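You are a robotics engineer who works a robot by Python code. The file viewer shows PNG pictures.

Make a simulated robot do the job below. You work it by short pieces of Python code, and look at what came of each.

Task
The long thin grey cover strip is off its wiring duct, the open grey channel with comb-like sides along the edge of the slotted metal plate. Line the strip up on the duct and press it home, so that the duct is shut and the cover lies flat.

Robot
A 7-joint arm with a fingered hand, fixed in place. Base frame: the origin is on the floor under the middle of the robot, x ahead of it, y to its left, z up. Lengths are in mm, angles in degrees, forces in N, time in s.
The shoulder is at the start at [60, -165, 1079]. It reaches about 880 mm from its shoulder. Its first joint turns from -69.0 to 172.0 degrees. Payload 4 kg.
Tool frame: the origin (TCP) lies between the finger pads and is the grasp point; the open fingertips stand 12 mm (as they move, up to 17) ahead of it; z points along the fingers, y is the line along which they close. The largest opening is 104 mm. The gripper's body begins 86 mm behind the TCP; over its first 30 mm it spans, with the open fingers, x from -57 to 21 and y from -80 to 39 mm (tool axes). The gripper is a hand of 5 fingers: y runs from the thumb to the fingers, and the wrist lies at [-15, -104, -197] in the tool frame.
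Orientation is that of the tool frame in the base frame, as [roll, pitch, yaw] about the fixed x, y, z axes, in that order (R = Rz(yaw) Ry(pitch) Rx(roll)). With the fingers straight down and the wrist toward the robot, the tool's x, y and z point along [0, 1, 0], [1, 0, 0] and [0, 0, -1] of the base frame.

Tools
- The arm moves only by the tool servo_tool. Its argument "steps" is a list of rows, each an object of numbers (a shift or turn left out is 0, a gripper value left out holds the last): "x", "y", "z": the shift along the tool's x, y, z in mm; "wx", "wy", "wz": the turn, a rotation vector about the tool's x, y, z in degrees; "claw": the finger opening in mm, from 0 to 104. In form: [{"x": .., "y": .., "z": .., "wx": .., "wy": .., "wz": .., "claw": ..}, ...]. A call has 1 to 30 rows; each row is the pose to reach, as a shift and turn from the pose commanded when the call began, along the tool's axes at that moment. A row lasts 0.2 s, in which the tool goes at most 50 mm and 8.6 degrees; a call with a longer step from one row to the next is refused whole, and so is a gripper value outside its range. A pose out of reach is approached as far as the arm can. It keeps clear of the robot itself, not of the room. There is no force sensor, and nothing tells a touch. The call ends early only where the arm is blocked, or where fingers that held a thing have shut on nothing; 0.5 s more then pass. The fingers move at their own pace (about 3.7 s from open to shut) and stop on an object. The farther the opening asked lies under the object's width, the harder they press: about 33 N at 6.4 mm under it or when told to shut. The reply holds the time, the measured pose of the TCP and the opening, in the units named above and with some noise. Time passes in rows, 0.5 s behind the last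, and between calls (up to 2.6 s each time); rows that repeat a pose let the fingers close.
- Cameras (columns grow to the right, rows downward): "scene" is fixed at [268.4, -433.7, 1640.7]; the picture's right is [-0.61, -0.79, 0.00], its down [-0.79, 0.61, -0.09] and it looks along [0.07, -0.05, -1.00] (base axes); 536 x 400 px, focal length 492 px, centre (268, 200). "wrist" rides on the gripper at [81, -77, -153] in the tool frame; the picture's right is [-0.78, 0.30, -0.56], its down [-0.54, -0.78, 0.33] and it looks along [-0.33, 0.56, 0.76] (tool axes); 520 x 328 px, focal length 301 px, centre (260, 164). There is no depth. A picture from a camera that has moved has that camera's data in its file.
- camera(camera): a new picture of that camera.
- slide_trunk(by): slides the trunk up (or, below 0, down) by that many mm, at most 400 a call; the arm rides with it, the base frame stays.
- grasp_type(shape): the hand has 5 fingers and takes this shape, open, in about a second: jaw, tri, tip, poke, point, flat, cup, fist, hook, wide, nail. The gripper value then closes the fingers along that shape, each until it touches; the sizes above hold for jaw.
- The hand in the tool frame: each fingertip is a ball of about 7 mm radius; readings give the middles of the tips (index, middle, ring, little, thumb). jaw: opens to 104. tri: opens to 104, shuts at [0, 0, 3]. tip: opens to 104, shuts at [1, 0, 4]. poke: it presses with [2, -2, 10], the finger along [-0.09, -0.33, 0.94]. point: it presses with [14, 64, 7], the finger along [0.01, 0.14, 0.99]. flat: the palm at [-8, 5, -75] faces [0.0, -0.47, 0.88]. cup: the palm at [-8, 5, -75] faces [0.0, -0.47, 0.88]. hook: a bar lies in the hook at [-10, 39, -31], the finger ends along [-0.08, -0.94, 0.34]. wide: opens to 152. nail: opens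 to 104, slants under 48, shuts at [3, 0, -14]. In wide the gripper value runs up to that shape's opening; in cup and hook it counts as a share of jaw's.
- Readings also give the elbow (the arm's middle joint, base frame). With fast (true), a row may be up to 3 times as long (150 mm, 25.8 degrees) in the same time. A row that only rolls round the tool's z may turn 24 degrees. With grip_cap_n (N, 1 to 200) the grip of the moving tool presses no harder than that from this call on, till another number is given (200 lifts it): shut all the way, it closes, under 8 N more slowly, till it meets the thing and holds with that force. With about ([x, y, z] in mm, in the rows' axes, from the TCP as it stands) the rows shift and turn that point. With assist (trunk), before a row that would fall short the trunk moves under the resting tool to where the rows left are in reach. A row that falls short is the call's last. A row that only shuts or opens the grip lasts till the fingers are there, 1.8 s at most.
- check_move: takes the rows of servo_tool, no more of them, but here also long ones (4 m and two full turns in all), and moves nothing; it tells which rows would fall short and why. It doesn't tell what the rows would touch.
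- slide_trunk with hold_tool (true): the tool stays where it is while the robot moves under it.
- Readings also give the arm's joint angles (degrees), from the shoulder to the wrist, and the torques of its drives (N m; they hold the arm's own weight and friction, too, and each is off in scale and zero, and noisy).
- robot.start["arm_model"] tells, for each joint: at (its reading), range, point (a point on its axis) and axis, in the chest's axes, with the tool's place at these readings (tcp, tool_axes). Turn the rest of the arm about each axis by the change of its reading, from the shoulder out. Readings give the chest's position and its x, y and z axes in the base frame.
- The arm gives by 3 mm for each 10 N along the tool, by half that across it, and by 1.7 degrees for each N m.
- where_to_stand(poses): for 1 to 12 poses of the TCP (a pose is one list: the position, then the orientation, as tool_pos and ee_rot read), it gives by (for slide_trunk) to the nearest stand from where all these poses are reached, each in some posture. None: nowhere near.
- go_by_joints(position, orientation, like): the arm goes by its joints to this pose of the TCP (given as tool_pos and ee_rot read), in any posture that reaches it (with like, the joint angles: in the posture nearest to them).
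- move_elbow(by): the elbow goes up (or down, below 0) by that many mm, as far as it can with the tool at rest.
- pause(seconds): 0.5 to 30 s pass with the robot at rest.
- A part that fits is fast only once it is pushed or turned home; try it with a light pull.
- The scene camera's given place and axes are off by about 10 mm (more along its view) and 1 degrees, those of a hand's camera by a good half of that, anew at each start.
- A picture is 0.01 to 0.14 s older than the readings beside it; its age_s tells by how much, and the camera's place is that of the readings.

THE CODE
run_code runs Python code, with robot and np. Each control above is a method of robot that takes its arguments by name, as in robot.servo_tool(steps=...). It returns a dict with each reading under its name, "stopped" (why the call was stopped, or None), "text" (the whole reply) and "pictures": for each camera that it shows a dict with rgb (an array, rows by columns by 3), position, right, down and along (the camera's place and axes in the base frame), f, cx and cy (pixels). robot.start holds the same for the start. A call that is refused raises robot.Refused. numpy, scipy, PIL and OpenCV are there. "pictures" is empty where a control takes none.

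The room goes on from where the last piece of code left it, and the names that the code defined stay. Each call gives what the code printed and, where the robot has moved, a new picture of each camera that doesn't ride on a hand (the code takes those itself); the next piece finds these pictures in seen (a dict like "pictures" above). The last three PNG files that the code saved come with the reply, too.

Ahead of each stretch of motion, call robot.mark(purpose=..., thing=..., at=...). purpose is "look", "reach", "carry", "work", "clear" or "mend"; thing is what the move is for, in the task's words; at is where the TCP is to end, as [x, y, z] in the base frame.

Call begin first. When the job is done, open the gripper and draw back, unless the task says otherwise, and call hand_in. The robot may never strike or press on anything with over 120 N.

Request:
begin()

```text
The code runs in /workdir/runs/start0.
clock: 0.0
tool_pos: [471.7, -411.1, 1077.9]
ee_rot: [-179.9, -0.2, 90.0]
opening: 103.7
shape: jaw
fingertips: [[5.8, 58.2, 3.0], [-11.2, 58.7, 3.9], [-28.0, 59.6, 0.1], [-42.7, 57.4, -18.5], [-0.5, -59.1, 2.2]]
joint angles: [9.5, 111.5, 7.0, 102.1, 105.4, -65.3, 15.2]
joint torques: [6.87, 12.04, 5.7, -2.9, -0.13, 0.87, 0.02]
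elbow: [59.5, -481.8, 1205.7]
trunk travel left (down, up): [-574.0, 336.0]
chest position: [1.5, -3.9, 1078.2]
chest axes: [[1.0, 0.0, -0.0012], [0.0, 1.0, 0.004], [0.0012, -0.004, 1.0]]
at 0 s; pictures: scene
```

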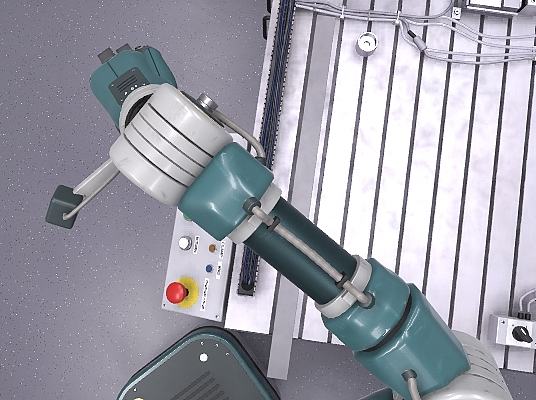

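```python
import numpy as np, json
from PIL import Image
print({k:(v if k!='pictures' else None) for k,v in robot.start.items()})
r=robot.camera(camera='scene'); s=r['pictures']['scene']
print({k:v for k,v in s.items() if k!='rgb'})
Image.fromarray(s['rgb']).resize((1608,1200),Image.LANCZOS).save('s0.png')
r=robot.camera(camera='wrist'); w=r['pictures']['wrist']
print({k:v for k,v in w.items() if k!='rgb'})
Image.fromarray(w['rgb']).resize((1560,984),Image.LANCZOS).save('w0.png')
print(r['text'])
```

```text
{'stopped': None, 'text': 'clock: 0.0\ntool_pos: [471.7, -411.1, 1077.9]\nee_rot: [-179.9, -0.2, 90.0]\nopening: 103.7\nshape: jaw\nfingertips: [[5.8, 58.2, 3.0], [-11.2, 58.7, 3.9], [-28.0, 59.6, 0.1], [-42.7, 57.4, -18.5], [-0.5, -59.1, 2.2]]\njoint angles: [9.5, 111.5, 7.0, 102.1, 105.4, -65.3, 15.2]\njoint torques: [6.87, 12.04, 5.7, -2.9, -0.13, 0.87, 0.02]\nelbow: [59.5, -481.8, 1205.7]\ntrunk travel left (down, up): [-574.0, 336.0]\nchest position: [1.5, -3.9, 1078.2]\nchest axes: [[1.0, 0.0, -0.0012], [0.0, 1.0, 0.004], [0.0012, -0.004, 1.0]]', 'clock': 0.0, 'tool_pos': [471.7, -411.1, 1077.9], 'ee_rot': [-179.9, -0.2, 90.0], 'opening': 103.7, 'shape': 'jaw', 'fingertips': [[5.8, 58.2, 3.0], [-11.2, 58.7, 3.9], [-28.0, 59.6, 0.1], [-42.7, 57.4, -18.5], [-0.5, -59.1, 2.2]], 'joint angles': [9.5, 111.5, 7.0, 102.1, 105.4, -65.3, 15.2], 'joint torques': [6.87, 12.04, 5.7, -2.9, -0.13, 0.87, 0.02], 'elbow': [59.5, -481.8, 1205.7], 'trunk travel left (down, up)': [-574.0, 336.0], 'chest position': [1.5, -3.9, 1078.2], 'chest axes': [[1.0, 0.0, -0.0012], [0.0, 1.0, 0.004], [0.0012, -0.004, 1.0]], 'pictures': None, 'arm_model': {'at': [9.46, 111.5, 6.99, 102.11, 105.36, -65.27, 15.18], 'range': [[-66.0, 170.0], [-23.0, 147.0], [-147.0, 147.0], [2.0, 144.0], [-164.0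, 164.0], [-115.0, 115.0], [-172.0, 172.0]], 'point': [[58.7, -90.7, 0.3], [58.7, -160.7, 0.6], [52.5, -255.5, 37.9], [57.2, -475.6, 130.3], [157.5, -469.1, 158.4], [364.6, -417.0, 200.4], [397.7, -417.3, 156.5]], 'axis': [[0.0, -1.0, 0.004], [-0.9862, -0.0007, -0.1655], [-0.0607, -0.929, 0.3652], [-0.273, 0.3673, 0.8891], [0.9515, 0.2396, 0.1931], [0.2093, -0.9639, 0.1646], [0.6029, -0.0054, -0.7978]], 'slides': [False, False, False, False, False, False, False], 'tcp': [469.3, -403.3, 3.2], 'tool_axes': [[-0.0004, 1.0, -0.007], [1.0, 0.0004, 0.0014], [0.0014, -0.007, -1.0]]}}
{'position': array([ 268.4, -433.7, 1640.7]), 'right': array([-0.6111, -0.7916,  0.    ]), 'down': array([-0.7884,  0.6086, -0.0899]), 'along': array([ 0.0712, -0.0549, -0.9959]), 'f': 492.5, 'cx': 268.0, 'cy': 200.0, 'age_s': 0.072}
{'position': array([ 394.8, -330.5, 1228.5]), 'right': array([ 0.297 , -0.7762,  0.5561]), 'down': array([-0.7765, -0.5353, -0.3324]), 'along': array([ 0.5557, -0.3331, -0.7618]), 'f': 300.8, 'cx': 260.0, 'cy': 164.0, 'age_s': 0.072}
taken
at 0 s; pictures: s0.png, w0.png
```

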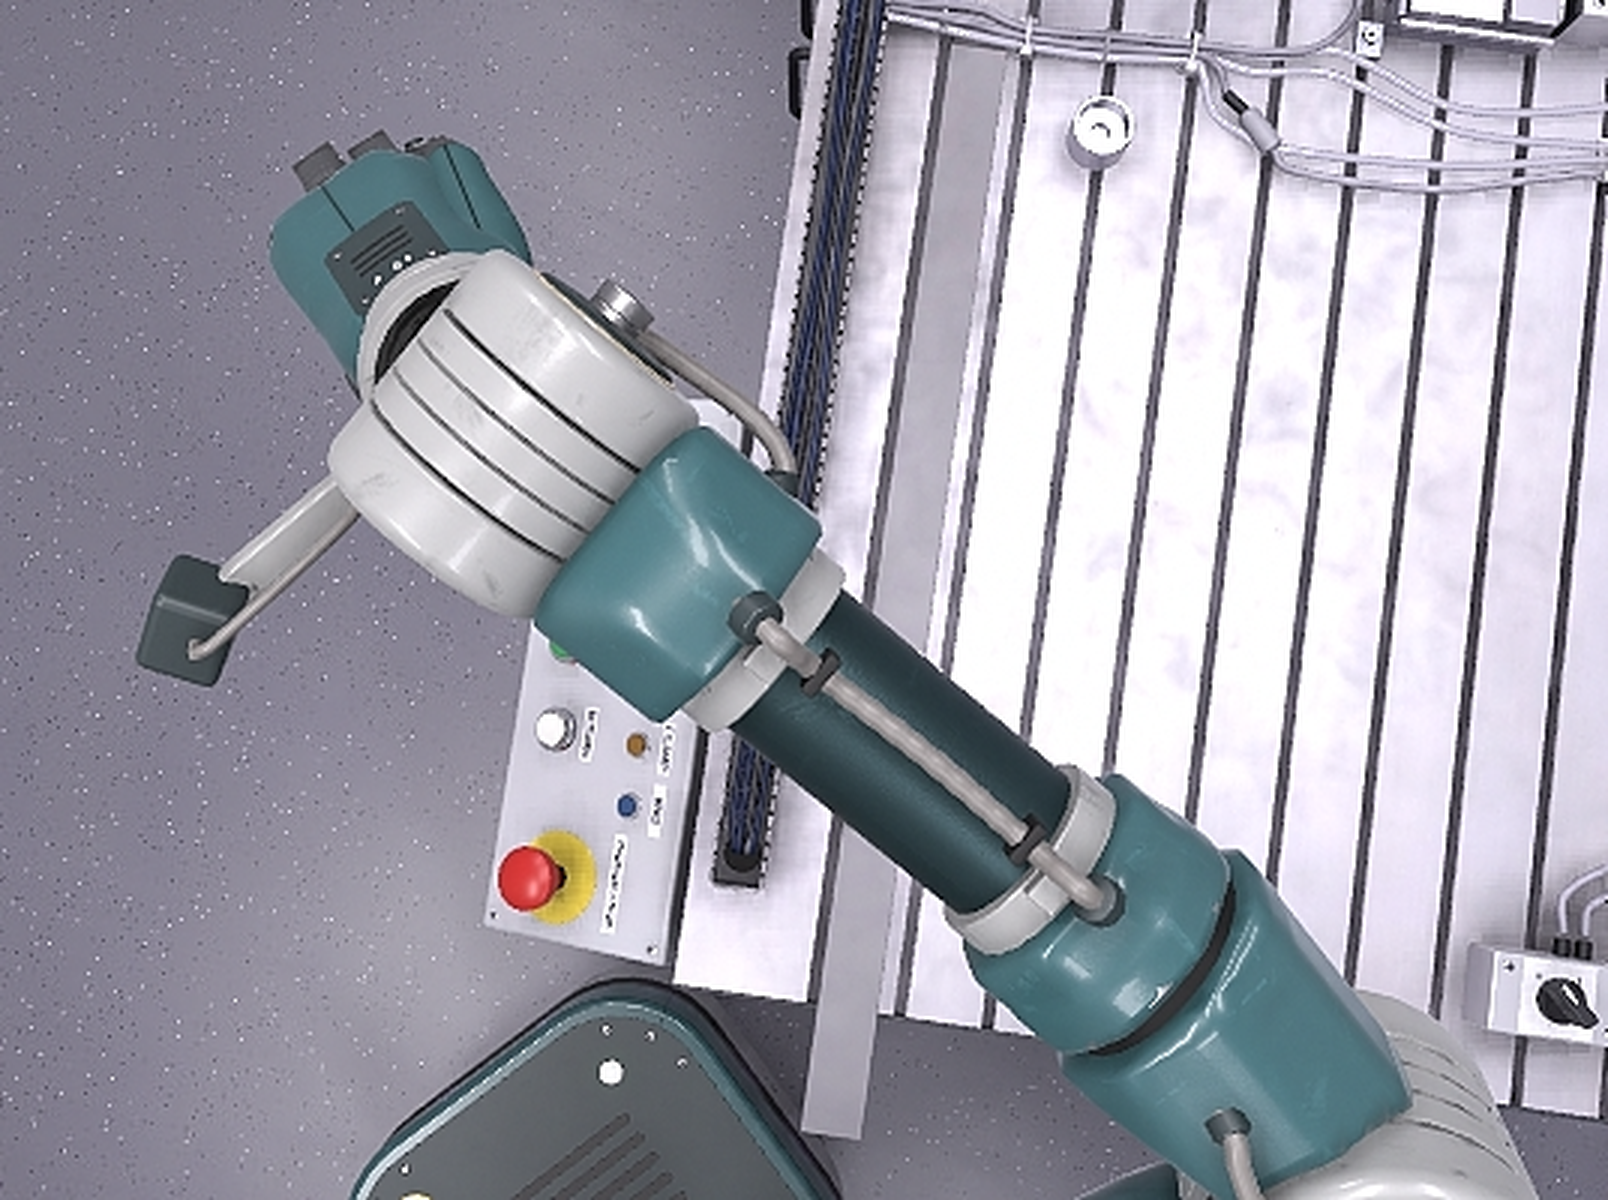

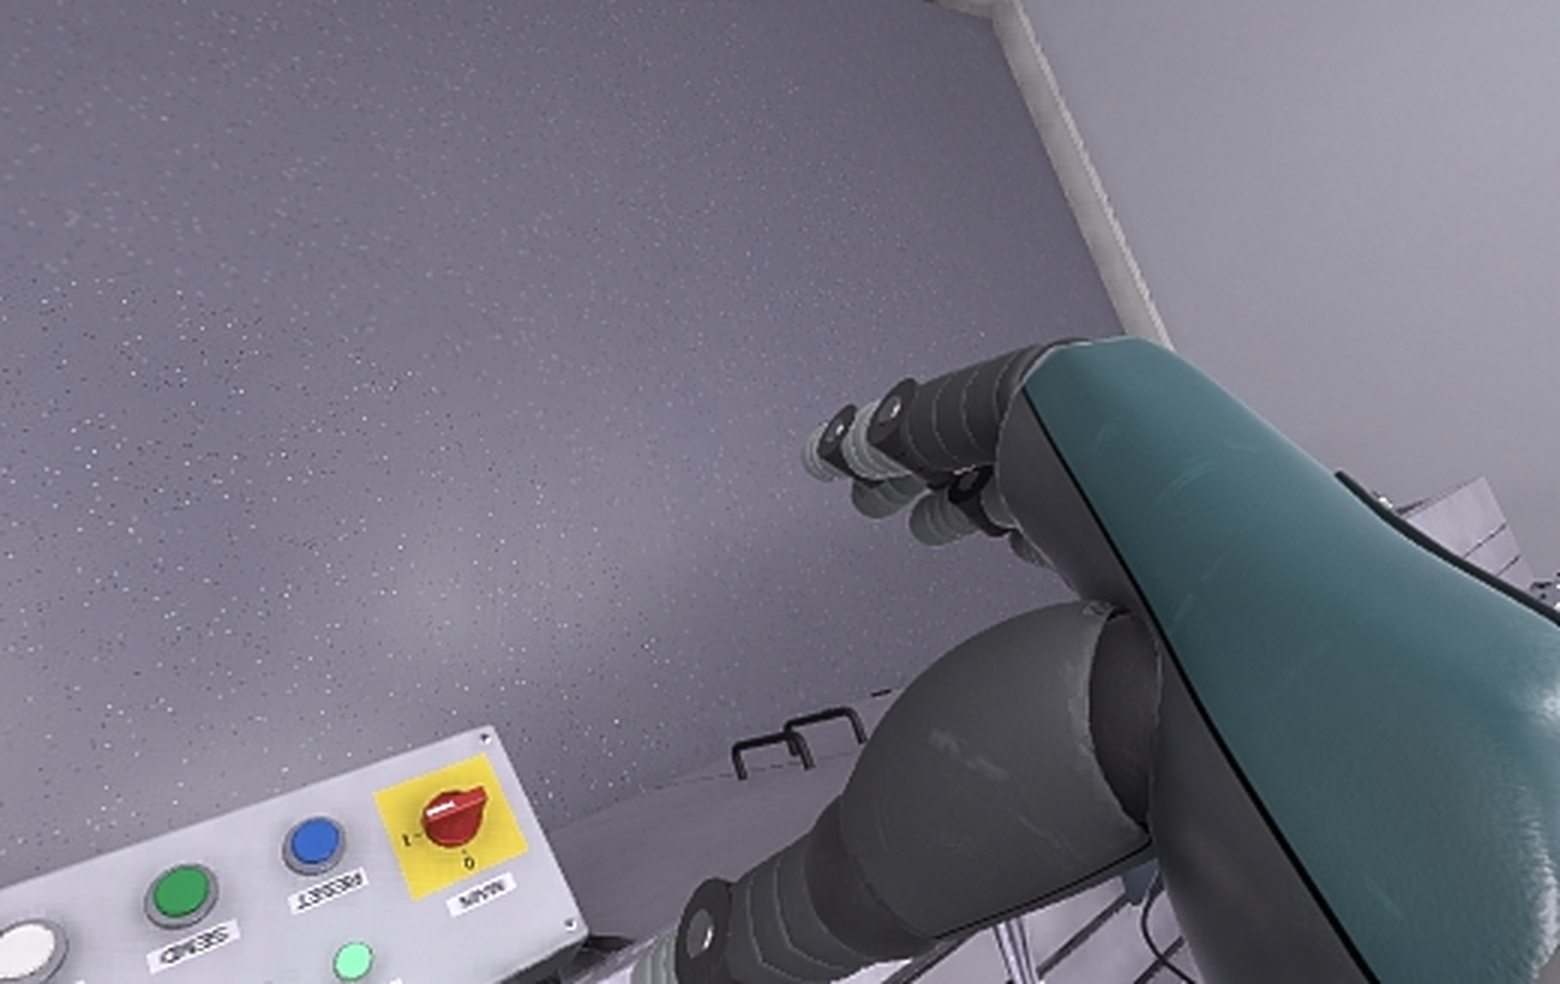

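```python
S0,W0=s,w
def ray(c,u,v):
    d=np.array(c['along'])+np.array(c['right'])*(u-c['cx'])/c['f']+np.array(c['down'])*(v-c['cy'])/c['f']
    return np.array(c['position'],float),d/np.linalg.norm(d)
def onz(c,u,v,z):
    p,d=ray(c,u,v); return p+d*(z-p[2])/d[2]
def proj(c,P):
    q=np.array(P,float)-c['position']; a=q@c['along']
    return np.stack([c['cx']+c['f']*(q@c['right'])/a, c['cy']+c['f']*(q@c['down'])/a],-1)
def tri(obs):
    A=np.zeros((3,3));b=np.zeros(3)
    for c,u,v in obs:
        p,d=ray(c,u,v);M=np.eye(3)-np.outer(d,d);A+=M;b+=M@p
    P=np.linalg.solve(A,b)
    return P,[np.round(proj(c,P)-[u,v],1) for c,u,v in obs]
def crop(c,x0,y0,x1,y1,k,name,gamma=1.0):
    a=c['rgb'] if isinstance(c,dict) else c
    a=(255*(a/255.)**gamma).astype(np.uint8)
    Image.fromarray(a[y0:y1,x0:x1]).resize(((x1-x0)*k,(y1-y0)*k),Image.BICUBIC).save(name)
def avg(cam,n=8):
    ps=[robot.camera(camera=cam)['pictures'][cam] for i in range(n)]
    c=dict(ps[0]); c['rgb']=np.mean([p['rgb'].astype(float) for p in ps],0).round().astype(np.uint8)
    for k in ['position','right','down','along']: c[k]=np.mean([p[k] for p in ps],0)
    return c
print(tri([(S0,553/3,729/3),(W0,22/3,950/3)]))
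S0=avg('scene',4)
crop(S0,250,0,390,110,10,'a.png',1.3)
crop(S0,210,250,330,390,9,'b.png',1.0)
crop(W0,160,220,420,328,6,'c.png',0.8)
print(robot.camera(camera='scene')['text'])
```

```text
(array([ 363.95518996, -314.02435471,  736.63038958]), [array([-0.1,  0.1]), array([ 0.2, -0.1])])
taken
at 0 s; pictures: a.png, b.png, c.png
```

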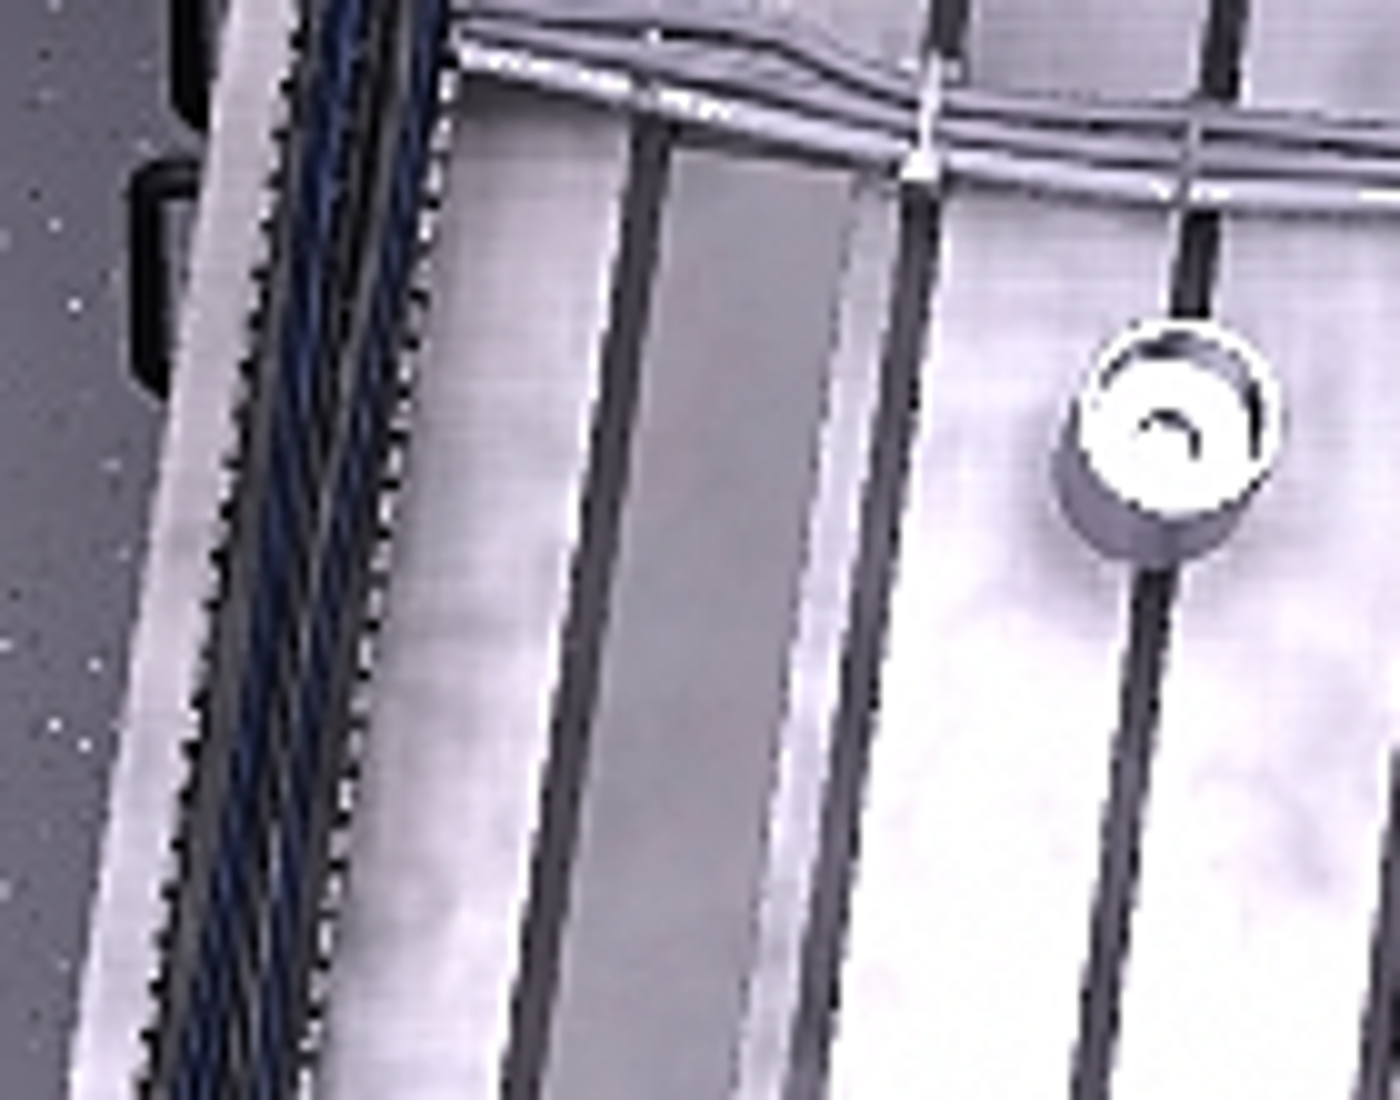

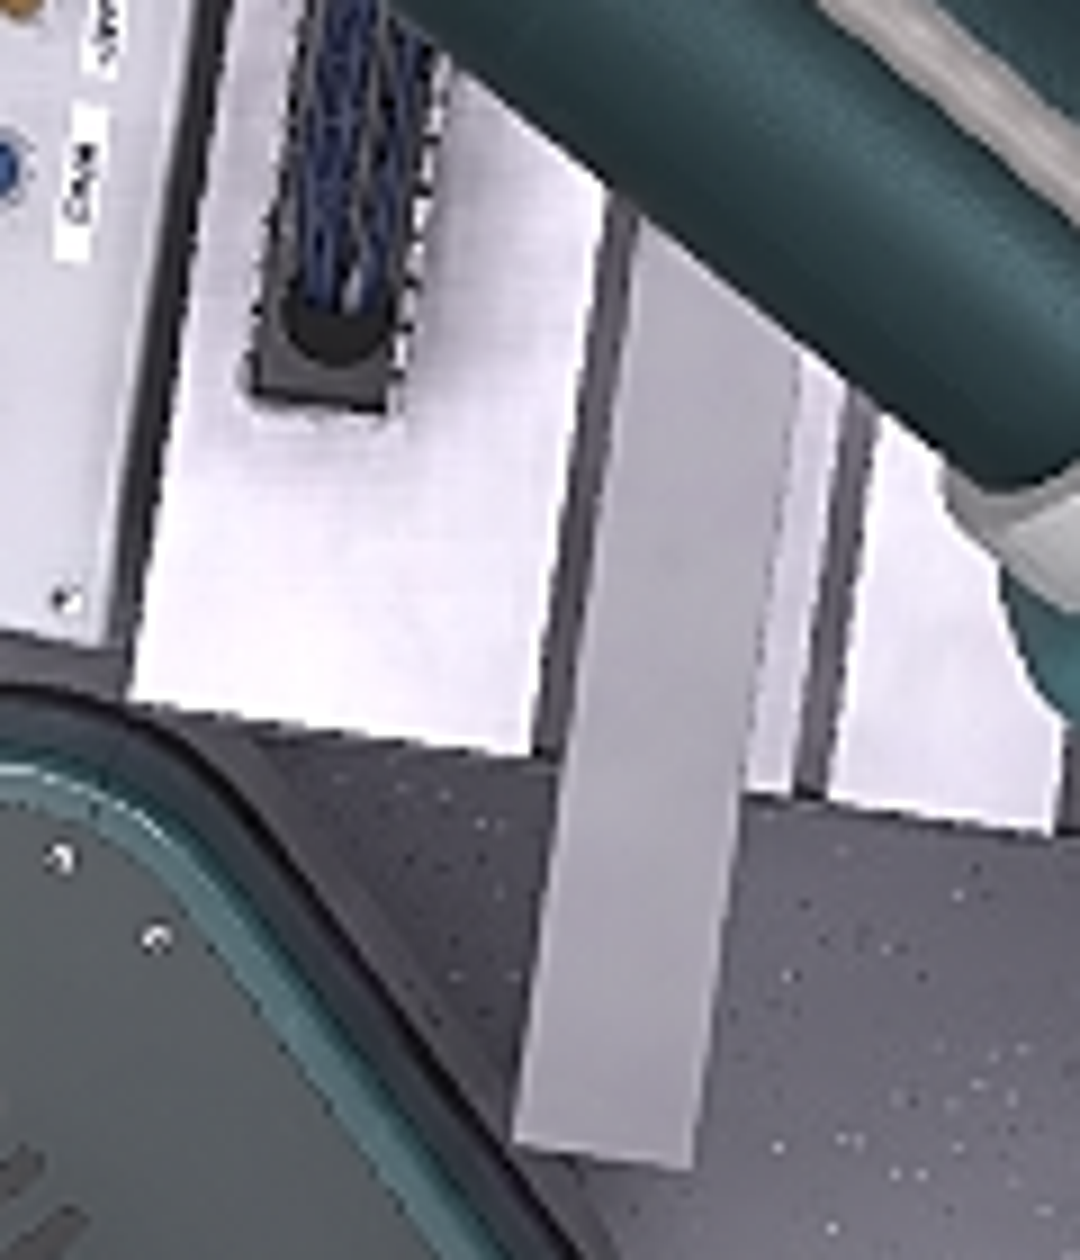

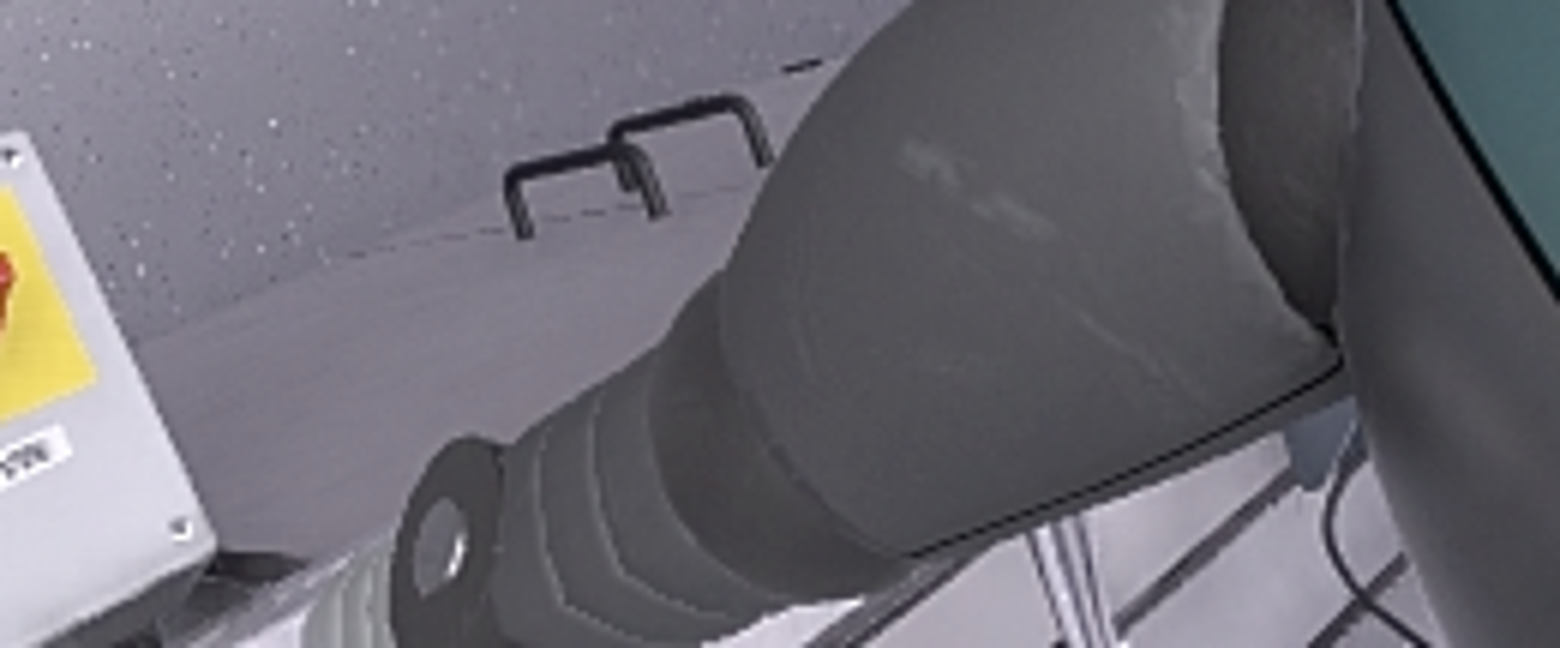

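```python
np.set_printoptions(precision=1,suppress=True)
cov_px=dict(fl=(250+67.0,15.0),fr=(250+86.0,17.6),nl=(210+513/9,250+1140/9),nr=(210+692/9,250+1168/9))
for z in [740,760,780,800]:
    P={k:onz(S0,*v,z+8) for k,v in cov_px.items()}
    n=(P['nl']+P['nr'])/2;f=(P['fl']+P['fr'])/2
    print(z,'near',n,'far',f,'len',np.linalg.norm(f-n),'w',np.linalg.norm(P['nl']-P['nr']),np.linalg.norm(P['fl']-P['fr']),'ang',np.degrees(np.arctan2(*(f-n)[[1,0]])),'mid',(n+f)/2)
    a=onz(S0,250+52.0,109,z);b=onz(S0,250+138,109,z)
    u=(f-n)/np.linalg.norm(f-n); print(' pitch',np.linalg.norm(np.cross(b-a,u))/3)
    print(' duct near',onz(S0,210+322/9,250+405/9,z+35),'duct far',onz(S0,250+37.5,3,z+35))
```

```text
740 near [  72.9 -302.7  748. ] far [ 539.9 -782.4  748. ] len 669.4961040064322 w 35.44967642124922 36.09349115858604 ang -45.77359018190304 mid [ 306.4 -542.5  748. ]
 pitch 53.00235887688643
 duct near [ 222.9 -349.8  775. ] duct far [ 595.2 -731.   775. ]
760 near [  77.3 -305.6  768. ] far [ 533.8 -774.6  768. ] len 654.4967513906278 w 34.655463888007404 35.28485463660595 ang -45.77359018190303 mid [ 305.6 -540.1  768. ]
 pitch 51.82544405781494
 duct near [ 223.9 -351.7  795. ] duct far [ 587.6 -724.1  795. ]
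780 near [  81.7 -308.5  788. ] far [ 527.7 -766.8  788. ] len 639.4973987748233 w 33.861251354765585 34.47621811462568 ang -45.77359018190303 mid [ 304.7 -537.7  788. ]
 pitch 50.648529238743414
 duct near [ 225.  -353.7  815. ] duct far [ 580.1 -717.3  815. ]
800 near [  86.1 -311.5  808. ] far [ 521.6 -759.   808. ] len 624.4980461590188 w 33.067038821523745 33.6675815926455 ang -45.773590181903046 mid [ 303.9 -535.2  808. ]
 pitch 49.47161441967186
 duct near [ 226.  -355.6  835. ] duct far [ 572.5 -710.4  835. ]
at 0 s; pictures: none, as the robot has not moved
```

```python
from scipy.spatial.transform import Rotation as Rot, Slerp
def Rm(e): return Rot.from_euler('xyz',e,degrees=True).as_matrix()
def eul(R): return Rot.from_matrix(R).as_euler('xyz',degrees=True)
cmdP=np.array(robot.start['tool_pos']); cmdR=Rm(robot.start['ee_rot'])
def row(P,R,claw=None):
    d=cmdR.T@(np.array(P)-cmdP); w=Rot.from_matrix(cmdR.T@R).as_rotvec(degrees=True)
    r=dict(x=d[0],y=d[1],z=d[2],wx=w[0],wy=w[1],wz=w[2]); r={k:float(v) for k,v in r.items()}
    if claw is not None: r['claw']=float(claw)
    return r
for i in range(3):
    c=robot.camera(camera='wrist')['pictures']['wrist']; print(c['position'],c['along']*1000,c['rgb'][100,100:103].ravel())
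print('plate far corner?',onz(W0,494,159,785),onz(W0,470,171,785),onz(W0,509,195,785))
print('plate near corner',onz(S0,210+130/9,250+700/9,785))
u=np.array([.697,-.717,0]);n=np.array([.717,.697,0]);p0=onz(S0,210+130/9,250+700/9,785)
for px in [(494,159),(470,171),(509,195)]:
    d=onz(W0,*px,785)-p0; print(d@u,d@n)
RA=Rm([180,0,134.2])
rows=[row([304,-537,1000],RA),row([304,-537,795],RA),row([304,-537,880],RA),row([445,-580,880],RA),row([445,-580,830],RA)]
print(robot.check_move(steps=rows)['text'])
rows+= [row([645,-786,830],RA),row([240,-370,830],RA)]
print(robot.check_move(steps=rows))
print(robot.where_to_stand(poses=[[304,-537,795,180,0,134.2],[445,-580,830,180,0,134.2],[645,-786,820,180,0,90],[240,-370,820,180,0,134.2]])['text'])
print(robot.where_to_stand(poses=[[304,-537,795,180,0,134.2],[445,-580,830,180,0,134.2],[645,-786,820,180,0,134.2],[240,-370,820,180,0,134.2]])['text'])
crop(W0,440,140,520,220,12,'a.png')
```

```text
[ 394.8 -330.5 1228.5] [ 555.7 -333.1 -761.8] [137 132 153 137 131 152 133 128 149]
[ 394.8 -330.5 1228.5] [ 555.7 -333.1 -761.8] [122 119 137 124 120 138 122 118 136]
[ 394.8 -330.5 1228.5] [ 555.7 -333.1 -761.8] [122 118 136 122 118 136 120 116 134]
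plate far corner? [ 1490.5 -1602.1   785. ] [ 1261.3 -1362.7   785. ] [ 1348.  -1692.2   785. ]
plate near corner [ 201.8 -288.5  785. ]
1840.098906804698 8.366887635393118
1508.7074219820754 10.884140046386342
1805.3705124625965 -156.64283688673285
every row is in reach
fingertips at the last pose, as now bent (base frame): [[482.0, -536.0, 828.0], [495.0, -547.0, 827.0], [506.0, -559.0, 831.0], [515.0, -572.0, 850.0], [402.0, -622.0, 829.0]]
{'stopped': None, 'text': 'would fall short: row 6, 7 (row 6: the arm is stretched; short by 221.0 mm and 0.0 degrees; another posture of the arm reaches the last pose; with assist the robot looks for a place from which the rows are in reach)\nfingertips at the last pose, as now bent (base frame): [[277.0, -326.0, 827.0], [289.0, -337.0, 826.0], [301.0, -350.0, 830.0], [310.0, -362.0, 849.0], [197.0, -412.0, 828.0]]', 'would fall short': 'row 6, 7 (row 6: the arm is stretched; short by 221.0 mm and 0.0 degrees; another posture of the arm reaches the last pose; with assist the robot looks for a place from which the rows are in reach)', 'fingertips at the last pose, as now bent (base frame)': [[277.0, -326.0, 827.0], [289.0, -337.0, 826.0], [301.0, -350.0, 830.0], [310.0, -362.0, 849.0], [197.0, -412.0, 828.0]], 'pictures': {}}
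by: None
by: None
at 0 s; pictures: scene, a.png
```

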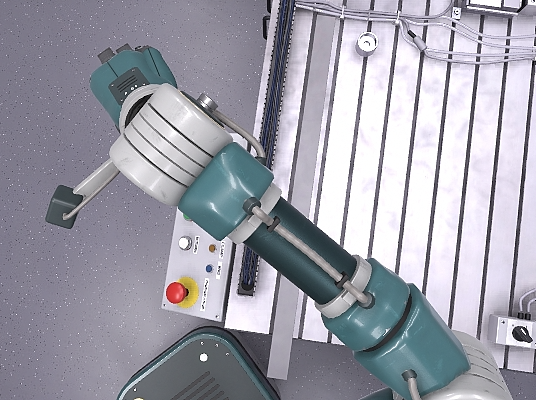

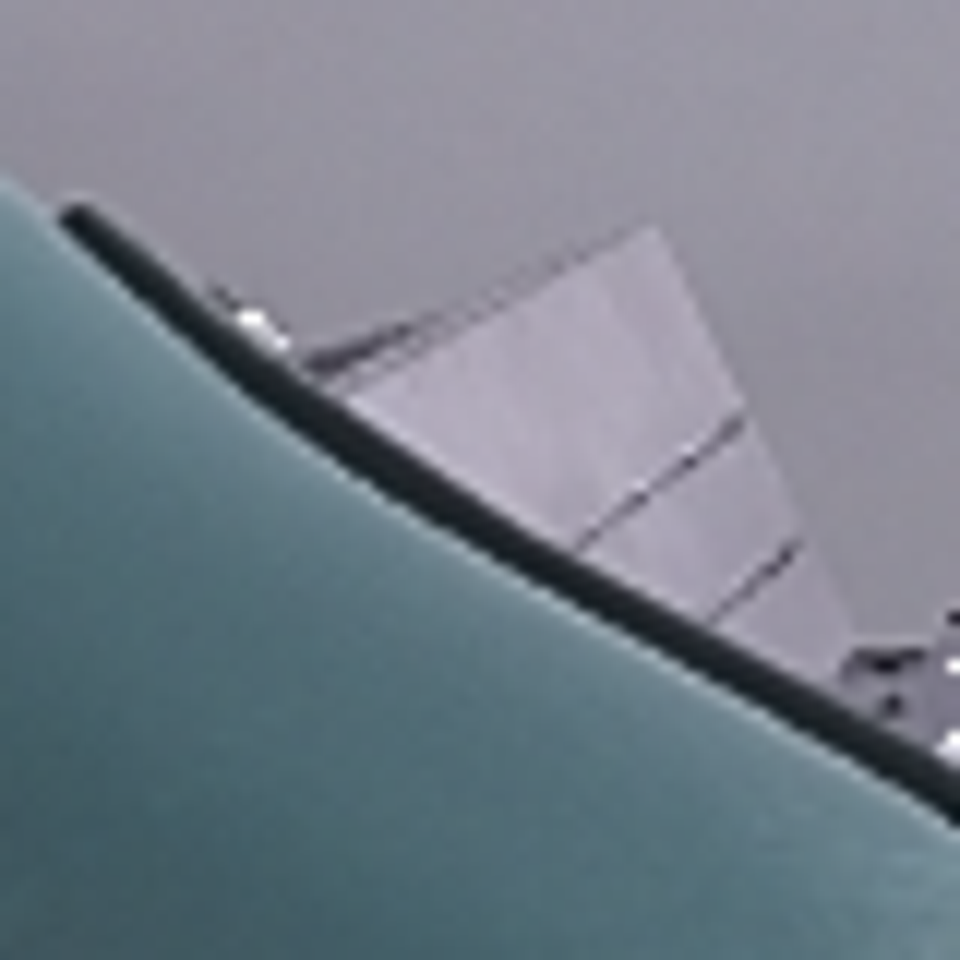

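```python
import cv2
R0=Rm(robot.start['ee_rot']);P0=np.array(robot.start['tool_pos'])
camT=R0.T@(W0['position']-P0); camA=R0.T@np.stack([W0['right'],W0['down'],W0['along']],1)
print(camT,camA*100)
def wcam(P,R):
    A=R@camA; return dict(position=np.array(P)+R@camT,right=A[:,0],down=A[:,1],along=A[:,2],f=W0['f'],cx=260.,cy=164.)
im=cv2.resize(W0['rgb'],None,fx=3,fy=3).copy()
dn=np.array([225,-354,820.]);df=dn+630*u
cols=[(255,0,0),(0,255,0),(0,0,255),(255,255,0),(255,0,255),(0,255,255)]
for (P,yaw),col in zip([([320,-525,930],90),([310,-535,900],92),([310,-535,900],100),([330,-520,900],90),([304,-537,860],134),([304,-537,1000],134)],cols):
    c=wcam(P,Rm([180,0,yaw])); pts=proj(c,[dn+u*t for t in np.linspace(0,630,8)])
    print(P,yaw,pts[0],pts[-1])
    cv2.polylines(im,[(pts*3).astype(np.int32)],False,col,2); cv2.circle(im,tuple((pts[-1]*3).astype(int).tolist()),8,col,2)
Image.fromarray(im).save('a.png')
```

```text
[  81.1  -77.2 -150.2] [[-77.4 -53.6 -33.6]
 [ 29.6 -77.6  55.7]
 [-55.9  33.2  76. ]]
[320, -525, 930] 90 [-160.8  263.2] [400.9 138.8]
[310, -535, 900] 92 [-189.9  212.3] [417.2 132.6]
[310, -535, 900] 100 [-153.9  158.2] [432.6 165.1]
[330, -520, 900] 90 [-205.9  284.6] [418.1 137.8]
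[304, -537, 860] 134 [33.  -5.6] [516.2 334.2]
[304, -537, 1000] 134 [ 35. 102.] [416.7 326.1]
at 0 s; pictures: a.png
```

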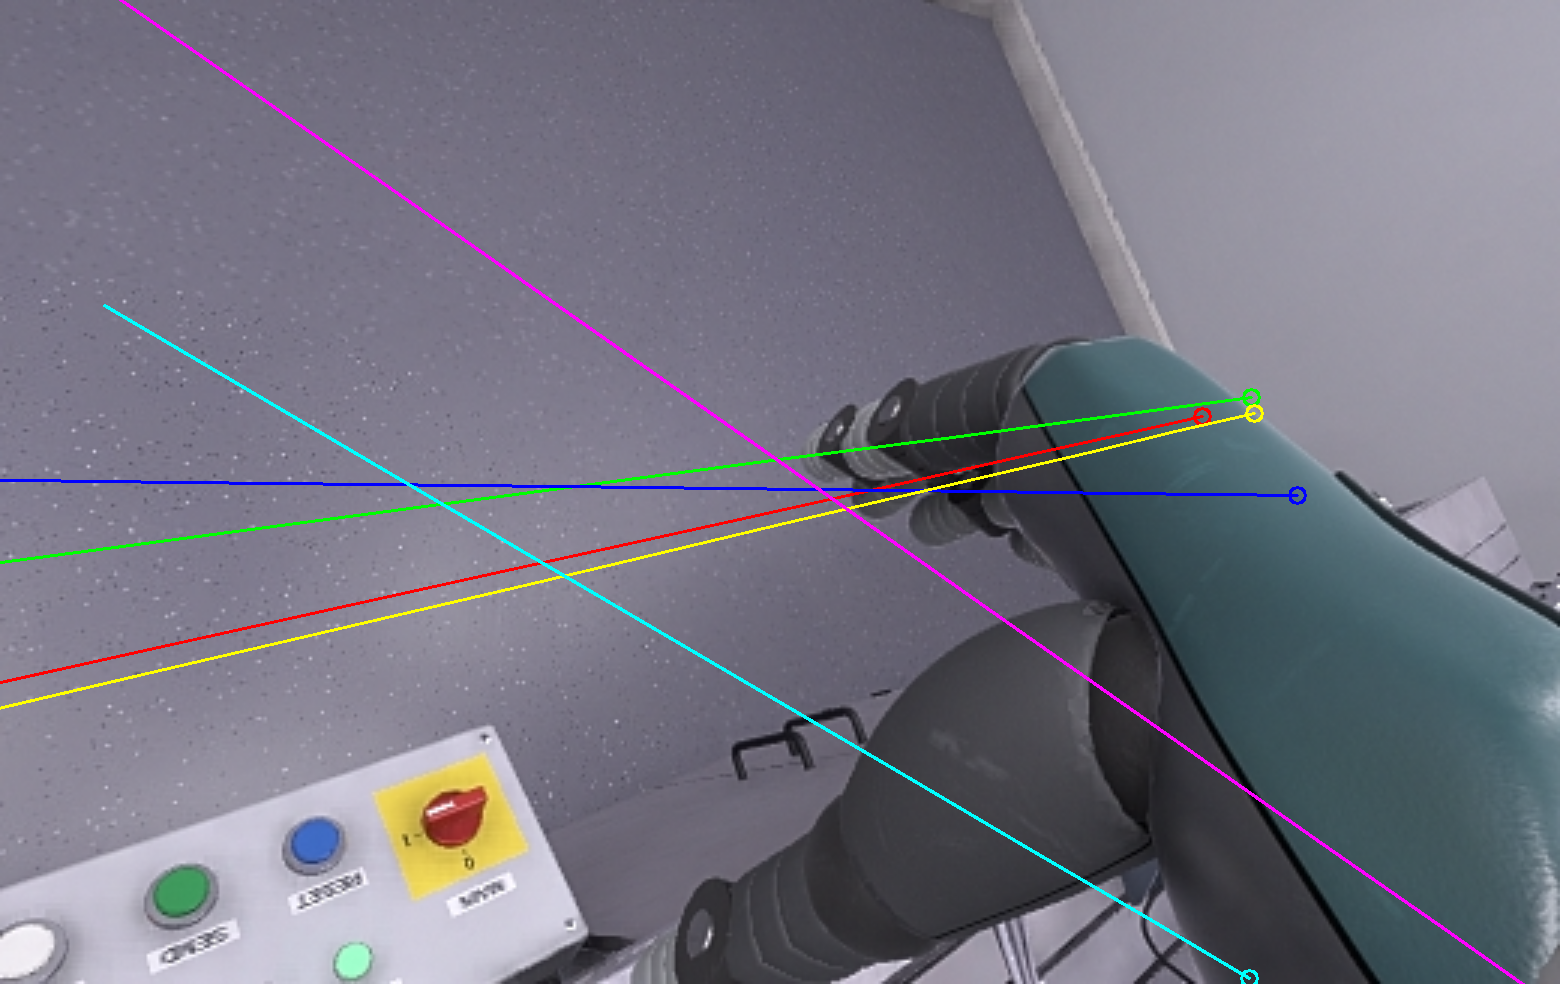

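```python
for P,yaw in [([315,-535,1055],130),([330,-535,1060],128),([340,-530,1060],126),([320,-540,1070],130),([335,-545,1060],130),([350,-520,1060],124)]:
    c=wcam(P,Rm([180,0,yaw])); print(P,yaw,proj(c,dn),proj(c,df),proj(c,df+50*u))
AM=robot.start['arm_model']; q0=np.array(AM['at']); chP=np.array(robot.start['chest position']); chA=np.array(robot.start['chest axes']).T
def fk(q,dz=0):
    R=np.eye(3);t=np.zeros(3);pts=[]
    for i in range(7):
        p=np.array(AM['point'][i]);a=np.array(AM['axis'][i]);a=a/np.linalg.norm(a)
        pts.append(R@p+t)
        Ri=Rot.from_rotvec(a*np.radians(q[i]-q0[i])).as_matrix()
        t=t+R@(p-Ri@p);R=R@Ri
    tcp=R@np.array(AM['tcp'])+t; T=R@np.array(AM['tool_axes']).T
    o=chP+[0,0,dz]
    return o+chA@tcp,chA@T,np.array([o+chA@p for p in pts])
print(fk(q0))
pts=fk(q0)[2]; print(np.linalg.norm(pts[3]-pts[1]),np.linalg.norm(pts[5]-pts[3]))
```

```text
[315, -535, 1055] 130 [ 10.7 135.4] [384.7 309.4] [401.3 317.1]
[330, -535, 1060] 128 [-13.5 144.5] [378.2 305. ] [394.9 311.8]
[340, -530, 1060] 126 [-31.  156.4] [376.4 301.9] [393.2 307.9]
[320, -540, 1070] 130 [  4.5 137.7] [375.4 308.1] [392.1 315.7]
[335, -545, 1060] 130 [-16.  132.4] [374.9 310.2] [392.1 318. ]
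[350, -520, 1060] 124 [-46.5 174.5] [376.1 301.4] [392.8 306.4]
(array([ 470.8, -407.2, 1079.2]), array([[-0.,  1.,  0.],
       [ 1.,  0., -0.],
       [-0.,  0., -1.]]), array([[  60.2,  -94.6, 1078.1],
       [  60.2, -164.6, 1078.1],
       [  54. , -259.6, 1115. ],
       [  58.9, -480. , 1206.5],
       [ 159.2, -473.6, 1234.5],
       [ 366.3, -421.7, 1276.5],
       [ 399.4, -421.8, 1232.6]]))
340.5704412277871 320.69118133370114
at 0 s; pictures: none, as the robot has not moved
```

```python
log=[]; cmdC=104.
def send(poses,**kw):
    global cmdP,cmdR,cmdC,last
    rows=[row(*p) for p in poses]
    r=robot.servo_tool(steps=rows,**kw); last=r
    cmdP=np.array(poses[-1][0],float); cmdR=poses[-1][1].copy()
    for p in poses:
        if len(p)>2 and p[2] is not None: cmdC=p[2]
    log.append((cmdP.copy(),cmdR.copy(),{k:v for k,v in r.items() if k!='pictures'}))
    print('cmd',cmdP,np.round(eul(cmdR),2).tolist(),'stopped',r['stopped']); print(r['text'])
    return r
def line(P,R,N,claw=None,P1=None,R1=None,ease=True):
    P1=cmdP if P1 is None else np.array(P1,float); R1=cmdR if R1 is None else R1
    sl=Slerp([0,1],Rot.from_matrix([R1,R])); out=[]
    for i in range(1,N+1):
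        t=i/N; s=(3*t*t-2*t**3) if ease else t
        out.append((P1+(np.array(P)-P1)*s,sl(s).as_matrix(),claw))
    return out
robot.mark(purpose='reach',thing='grey cover strip',at=[305,-537,797])
r=send(line([325,-540,1068],Rm([180,0,129]),9,claw=60))
W1=avg('wrist',4);S1=avg('scene',4);W1['r']=r
crop(W1,0,0,520,328,3,'a.png'); crop(S1,0,0,536,400,3,'b.png')
```

```text
cmd [ 325. -540. 1068.] [180.0, 0.0, 129.0] stopped None
clock: 3.0
tool_pos: [323.6, -540.2, 1068.4]
ee_rot: [-179.9, -0.1, 129.1]
opening: 58.9
shape: jaw
fingertips: [[6.0, 37.1, 3.9], [-11.1, 36.7, 3.6], [-26.9, 38.2, -0.5], [-41.7, 39.6, -11.9], [-1.5, -37.5, 2.7]]
joint angles: [58.2, 109.3, -38.3, 82.7, 129.0, -91.1, -53.1]
joint torques: [2.82, 8.74, 5.66, -0.93, 0.73, 0.63, 0.0]
elbow: [-16.6, -490.9, 1144.7]
joints allow a turn about the tool's z of: [250.0, -30.0]
trunk travel left (down, up): [-574.0, 336.0]
chest position: [0.7, -4.2, 1079.1]
chest axes: [[1.0, 0.0, -0.0004], [0.0, 1.0, 0.0045], [0.0004, -0.0045, 1.0]]
at 3 s; pictures: scene, a.png, b.png
```

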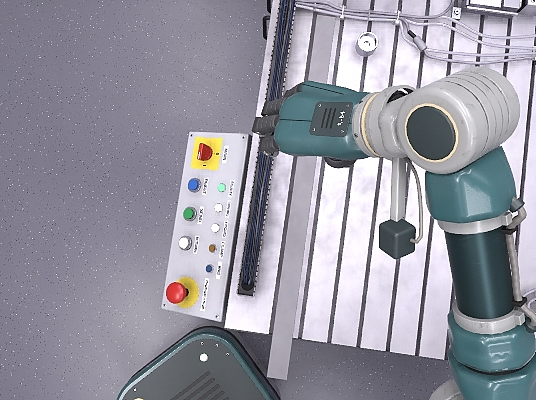

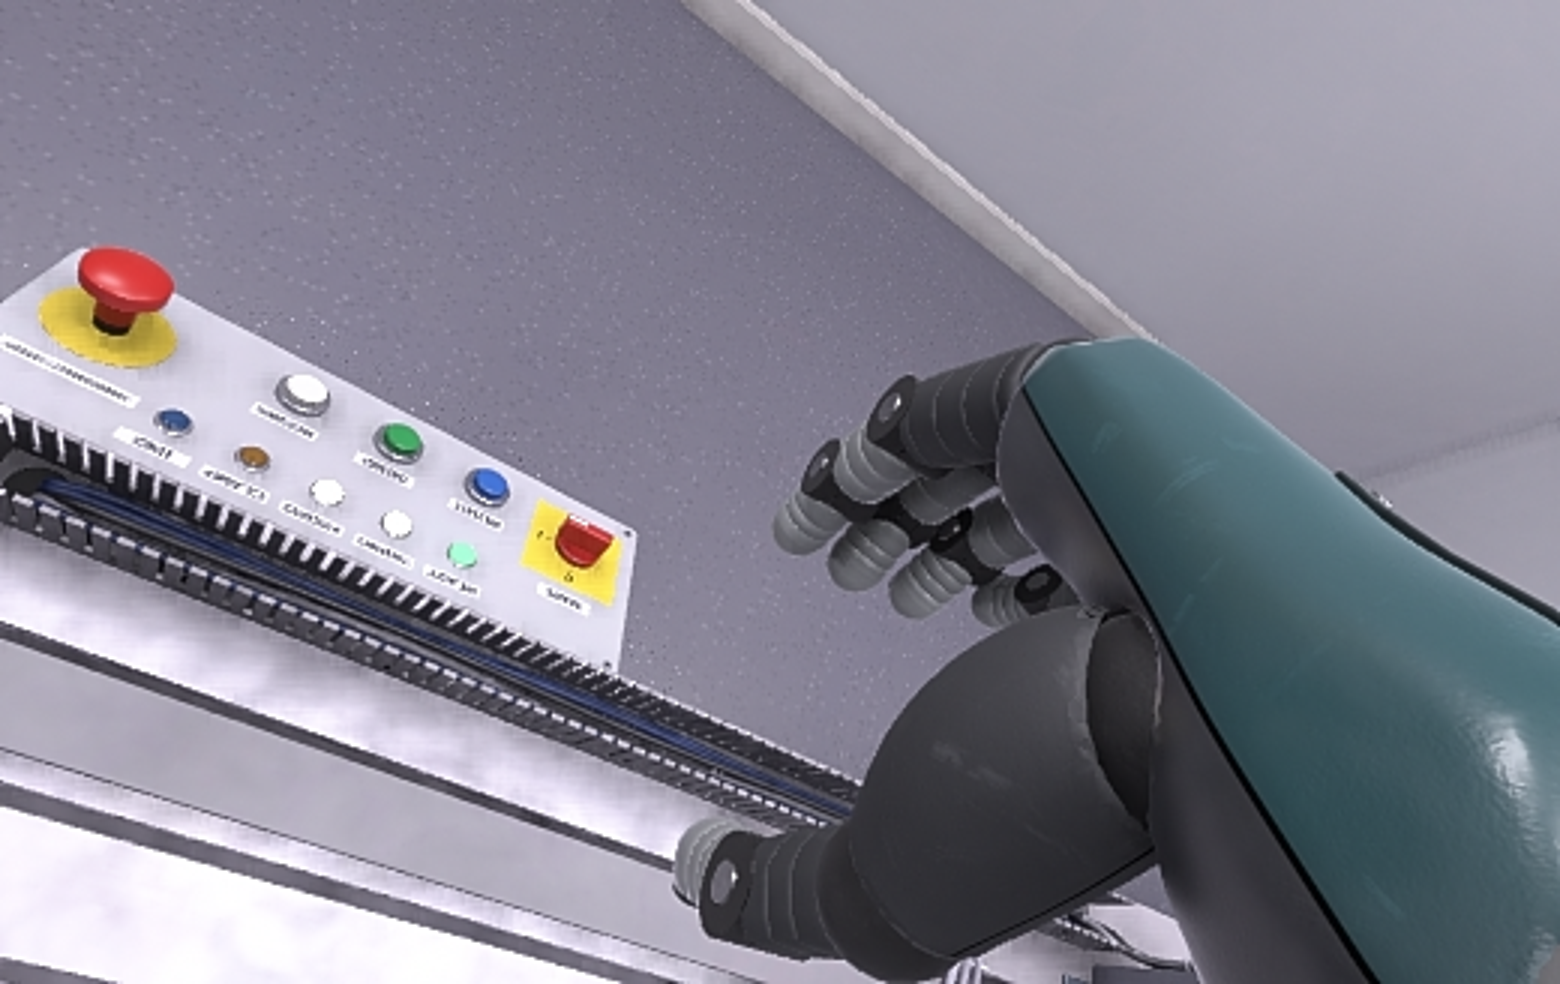

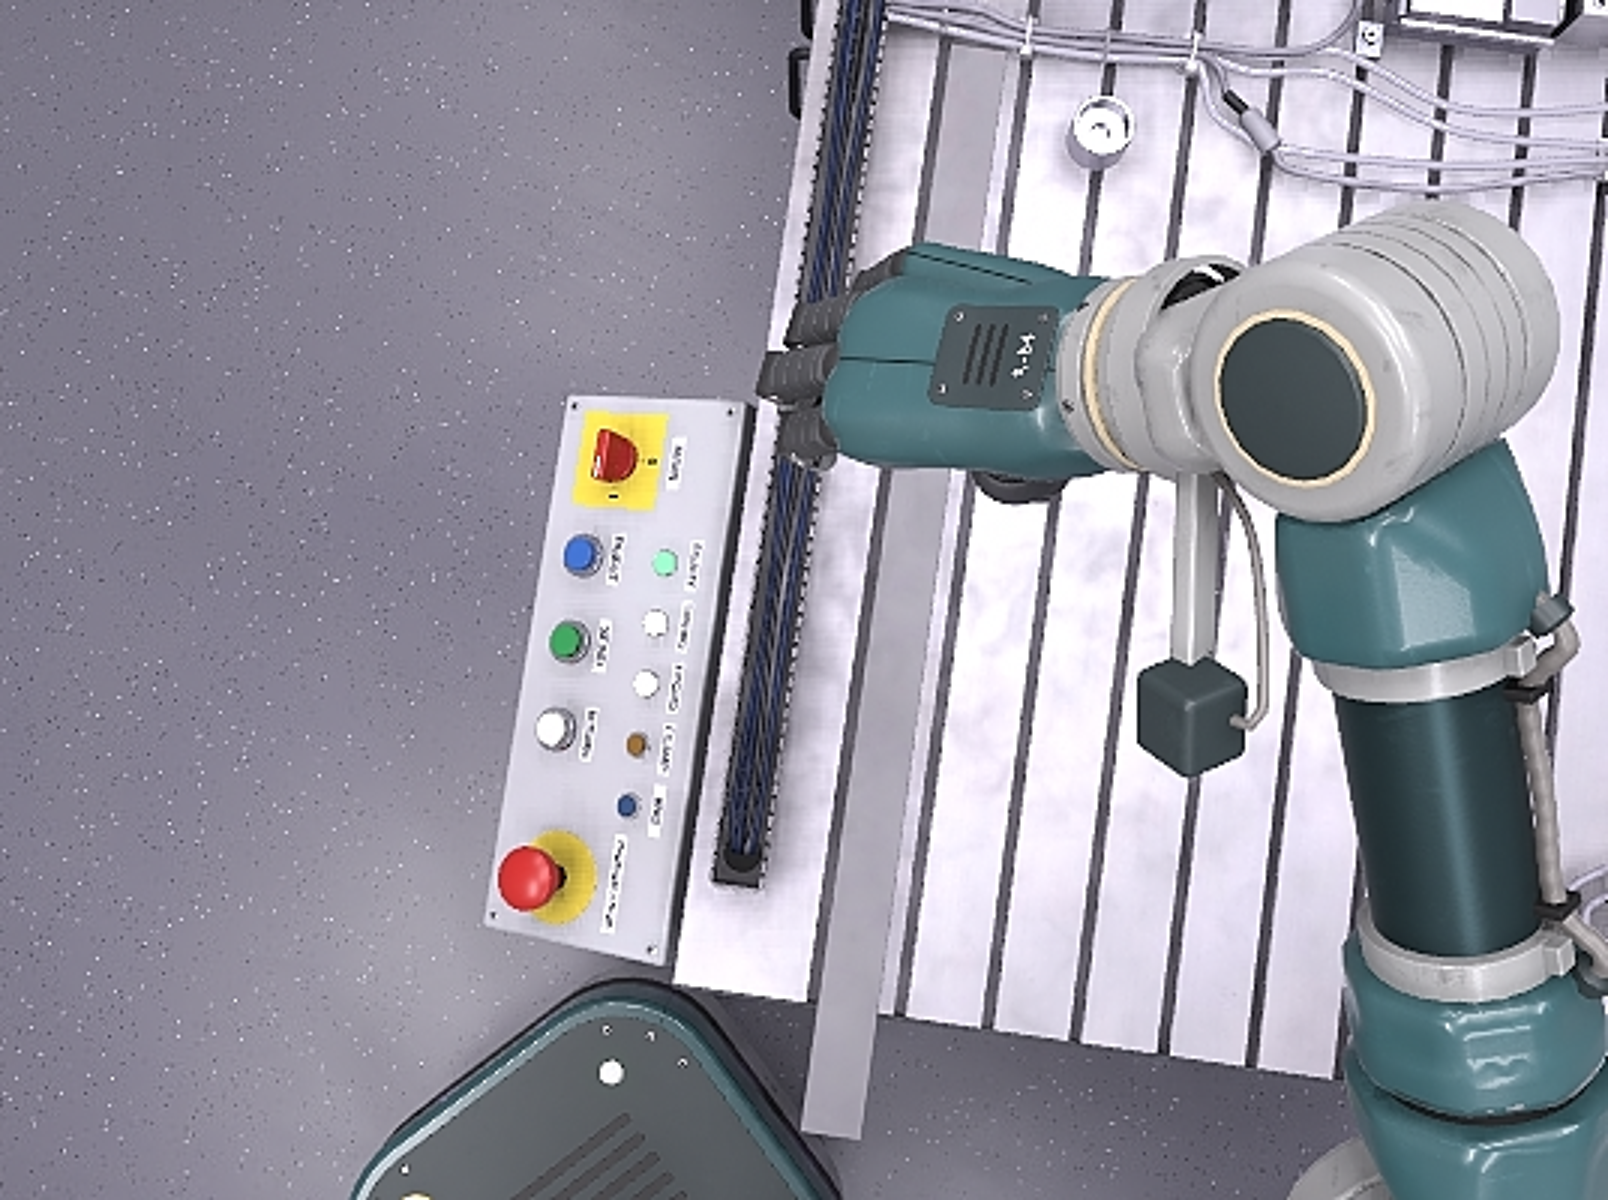

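```python
crop(W1,305,280,405,328,15,'a.png',0.7); crop(W1,0,120,130,328,7,'b.png',0.9)
crop(W1,100,180,260,328,8,'c.png',0.9)
pairs={'white':((553,729),(22,950),(305,390)),'green':((565,640),(181,892),(401,439)),'blue':((579,554),(315,841),(490,484)),'ready':((664.5,562.5),(353,960),(462,554)),
'scr1':((573.5,406.5),(486,738),(627,533)),'scr2':((730.5,412.5),(570,924),(607,664))}
for k,(a,b,c) in pairs.items():
    f=lambda p:(p[0]/3,p[1]/3)
    print(k,tri([(S1,*f(a)),(W0,*f(b)),(W1,*f(c))]),tri([(W0,*f(b)),(W1,*f(c))]))
```

```text
white (array([ 364.1, -311.4,  697.4]), [array([2.3, 0.9]), array([ 0.7, -2.6]), array([ 0.7, -1. ])]) (array([ 361.8, -312.9,  698.4]), [array([ 0.5, -0.2]), array([-0.3, -0.2])])
green (array([ 404.1, -351.9,  696.9]), [array([2.7, 1.1]), array([ 0.5, -2.9]), array([ 0.7, -1.1])]) (array([ 401.2, -353.8,  698.5]), [array([ 0.5, -0.2]), array([-0.3, -0.2])])
blue (array([ 444.1, -392.4,  695.4]), [array([2.5, 0.6]), array([ 0.2, -2.3]), array([ 0.3, -1.1])]) (array([ 441.5, -394.2,  697.2]), [array([ 0.5, -0.2]), array([-0.3, -0.2])])
ready (array([ 402.6, -432.8,  718.8]), [array([2.6, 0.6]), array([ 0.1, -2.3]), array([ 0.5, -1.4])]) (array([ 400.5, -434.5,  719.1]), [array([ 0.4, -0.2]), array([-0.3, -0.1])])
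scr1 (array([ 528.2, -448.1,  679.8]), [array([2.5, 0.3]), array([-0.6, -1.7]), array([ 0.5, -0.9])]) (array([ 525.4, -449.9,  681.9]), [array([-0.1,  0. ]), array([0.1, 0. ])])
scr2 (array([ 451.3, -522.8,  730.9]), [array([2.5, 0.3]), array([-0.1, -1.7]), array([ 0.2, -1.5])]) (array([ 449.6, -524.7,  730.4]), [array([ 0.3, -0.2]), array([-0.3, -0.1])])
at 3 s; pictures: a.png, b.png, c.png
```

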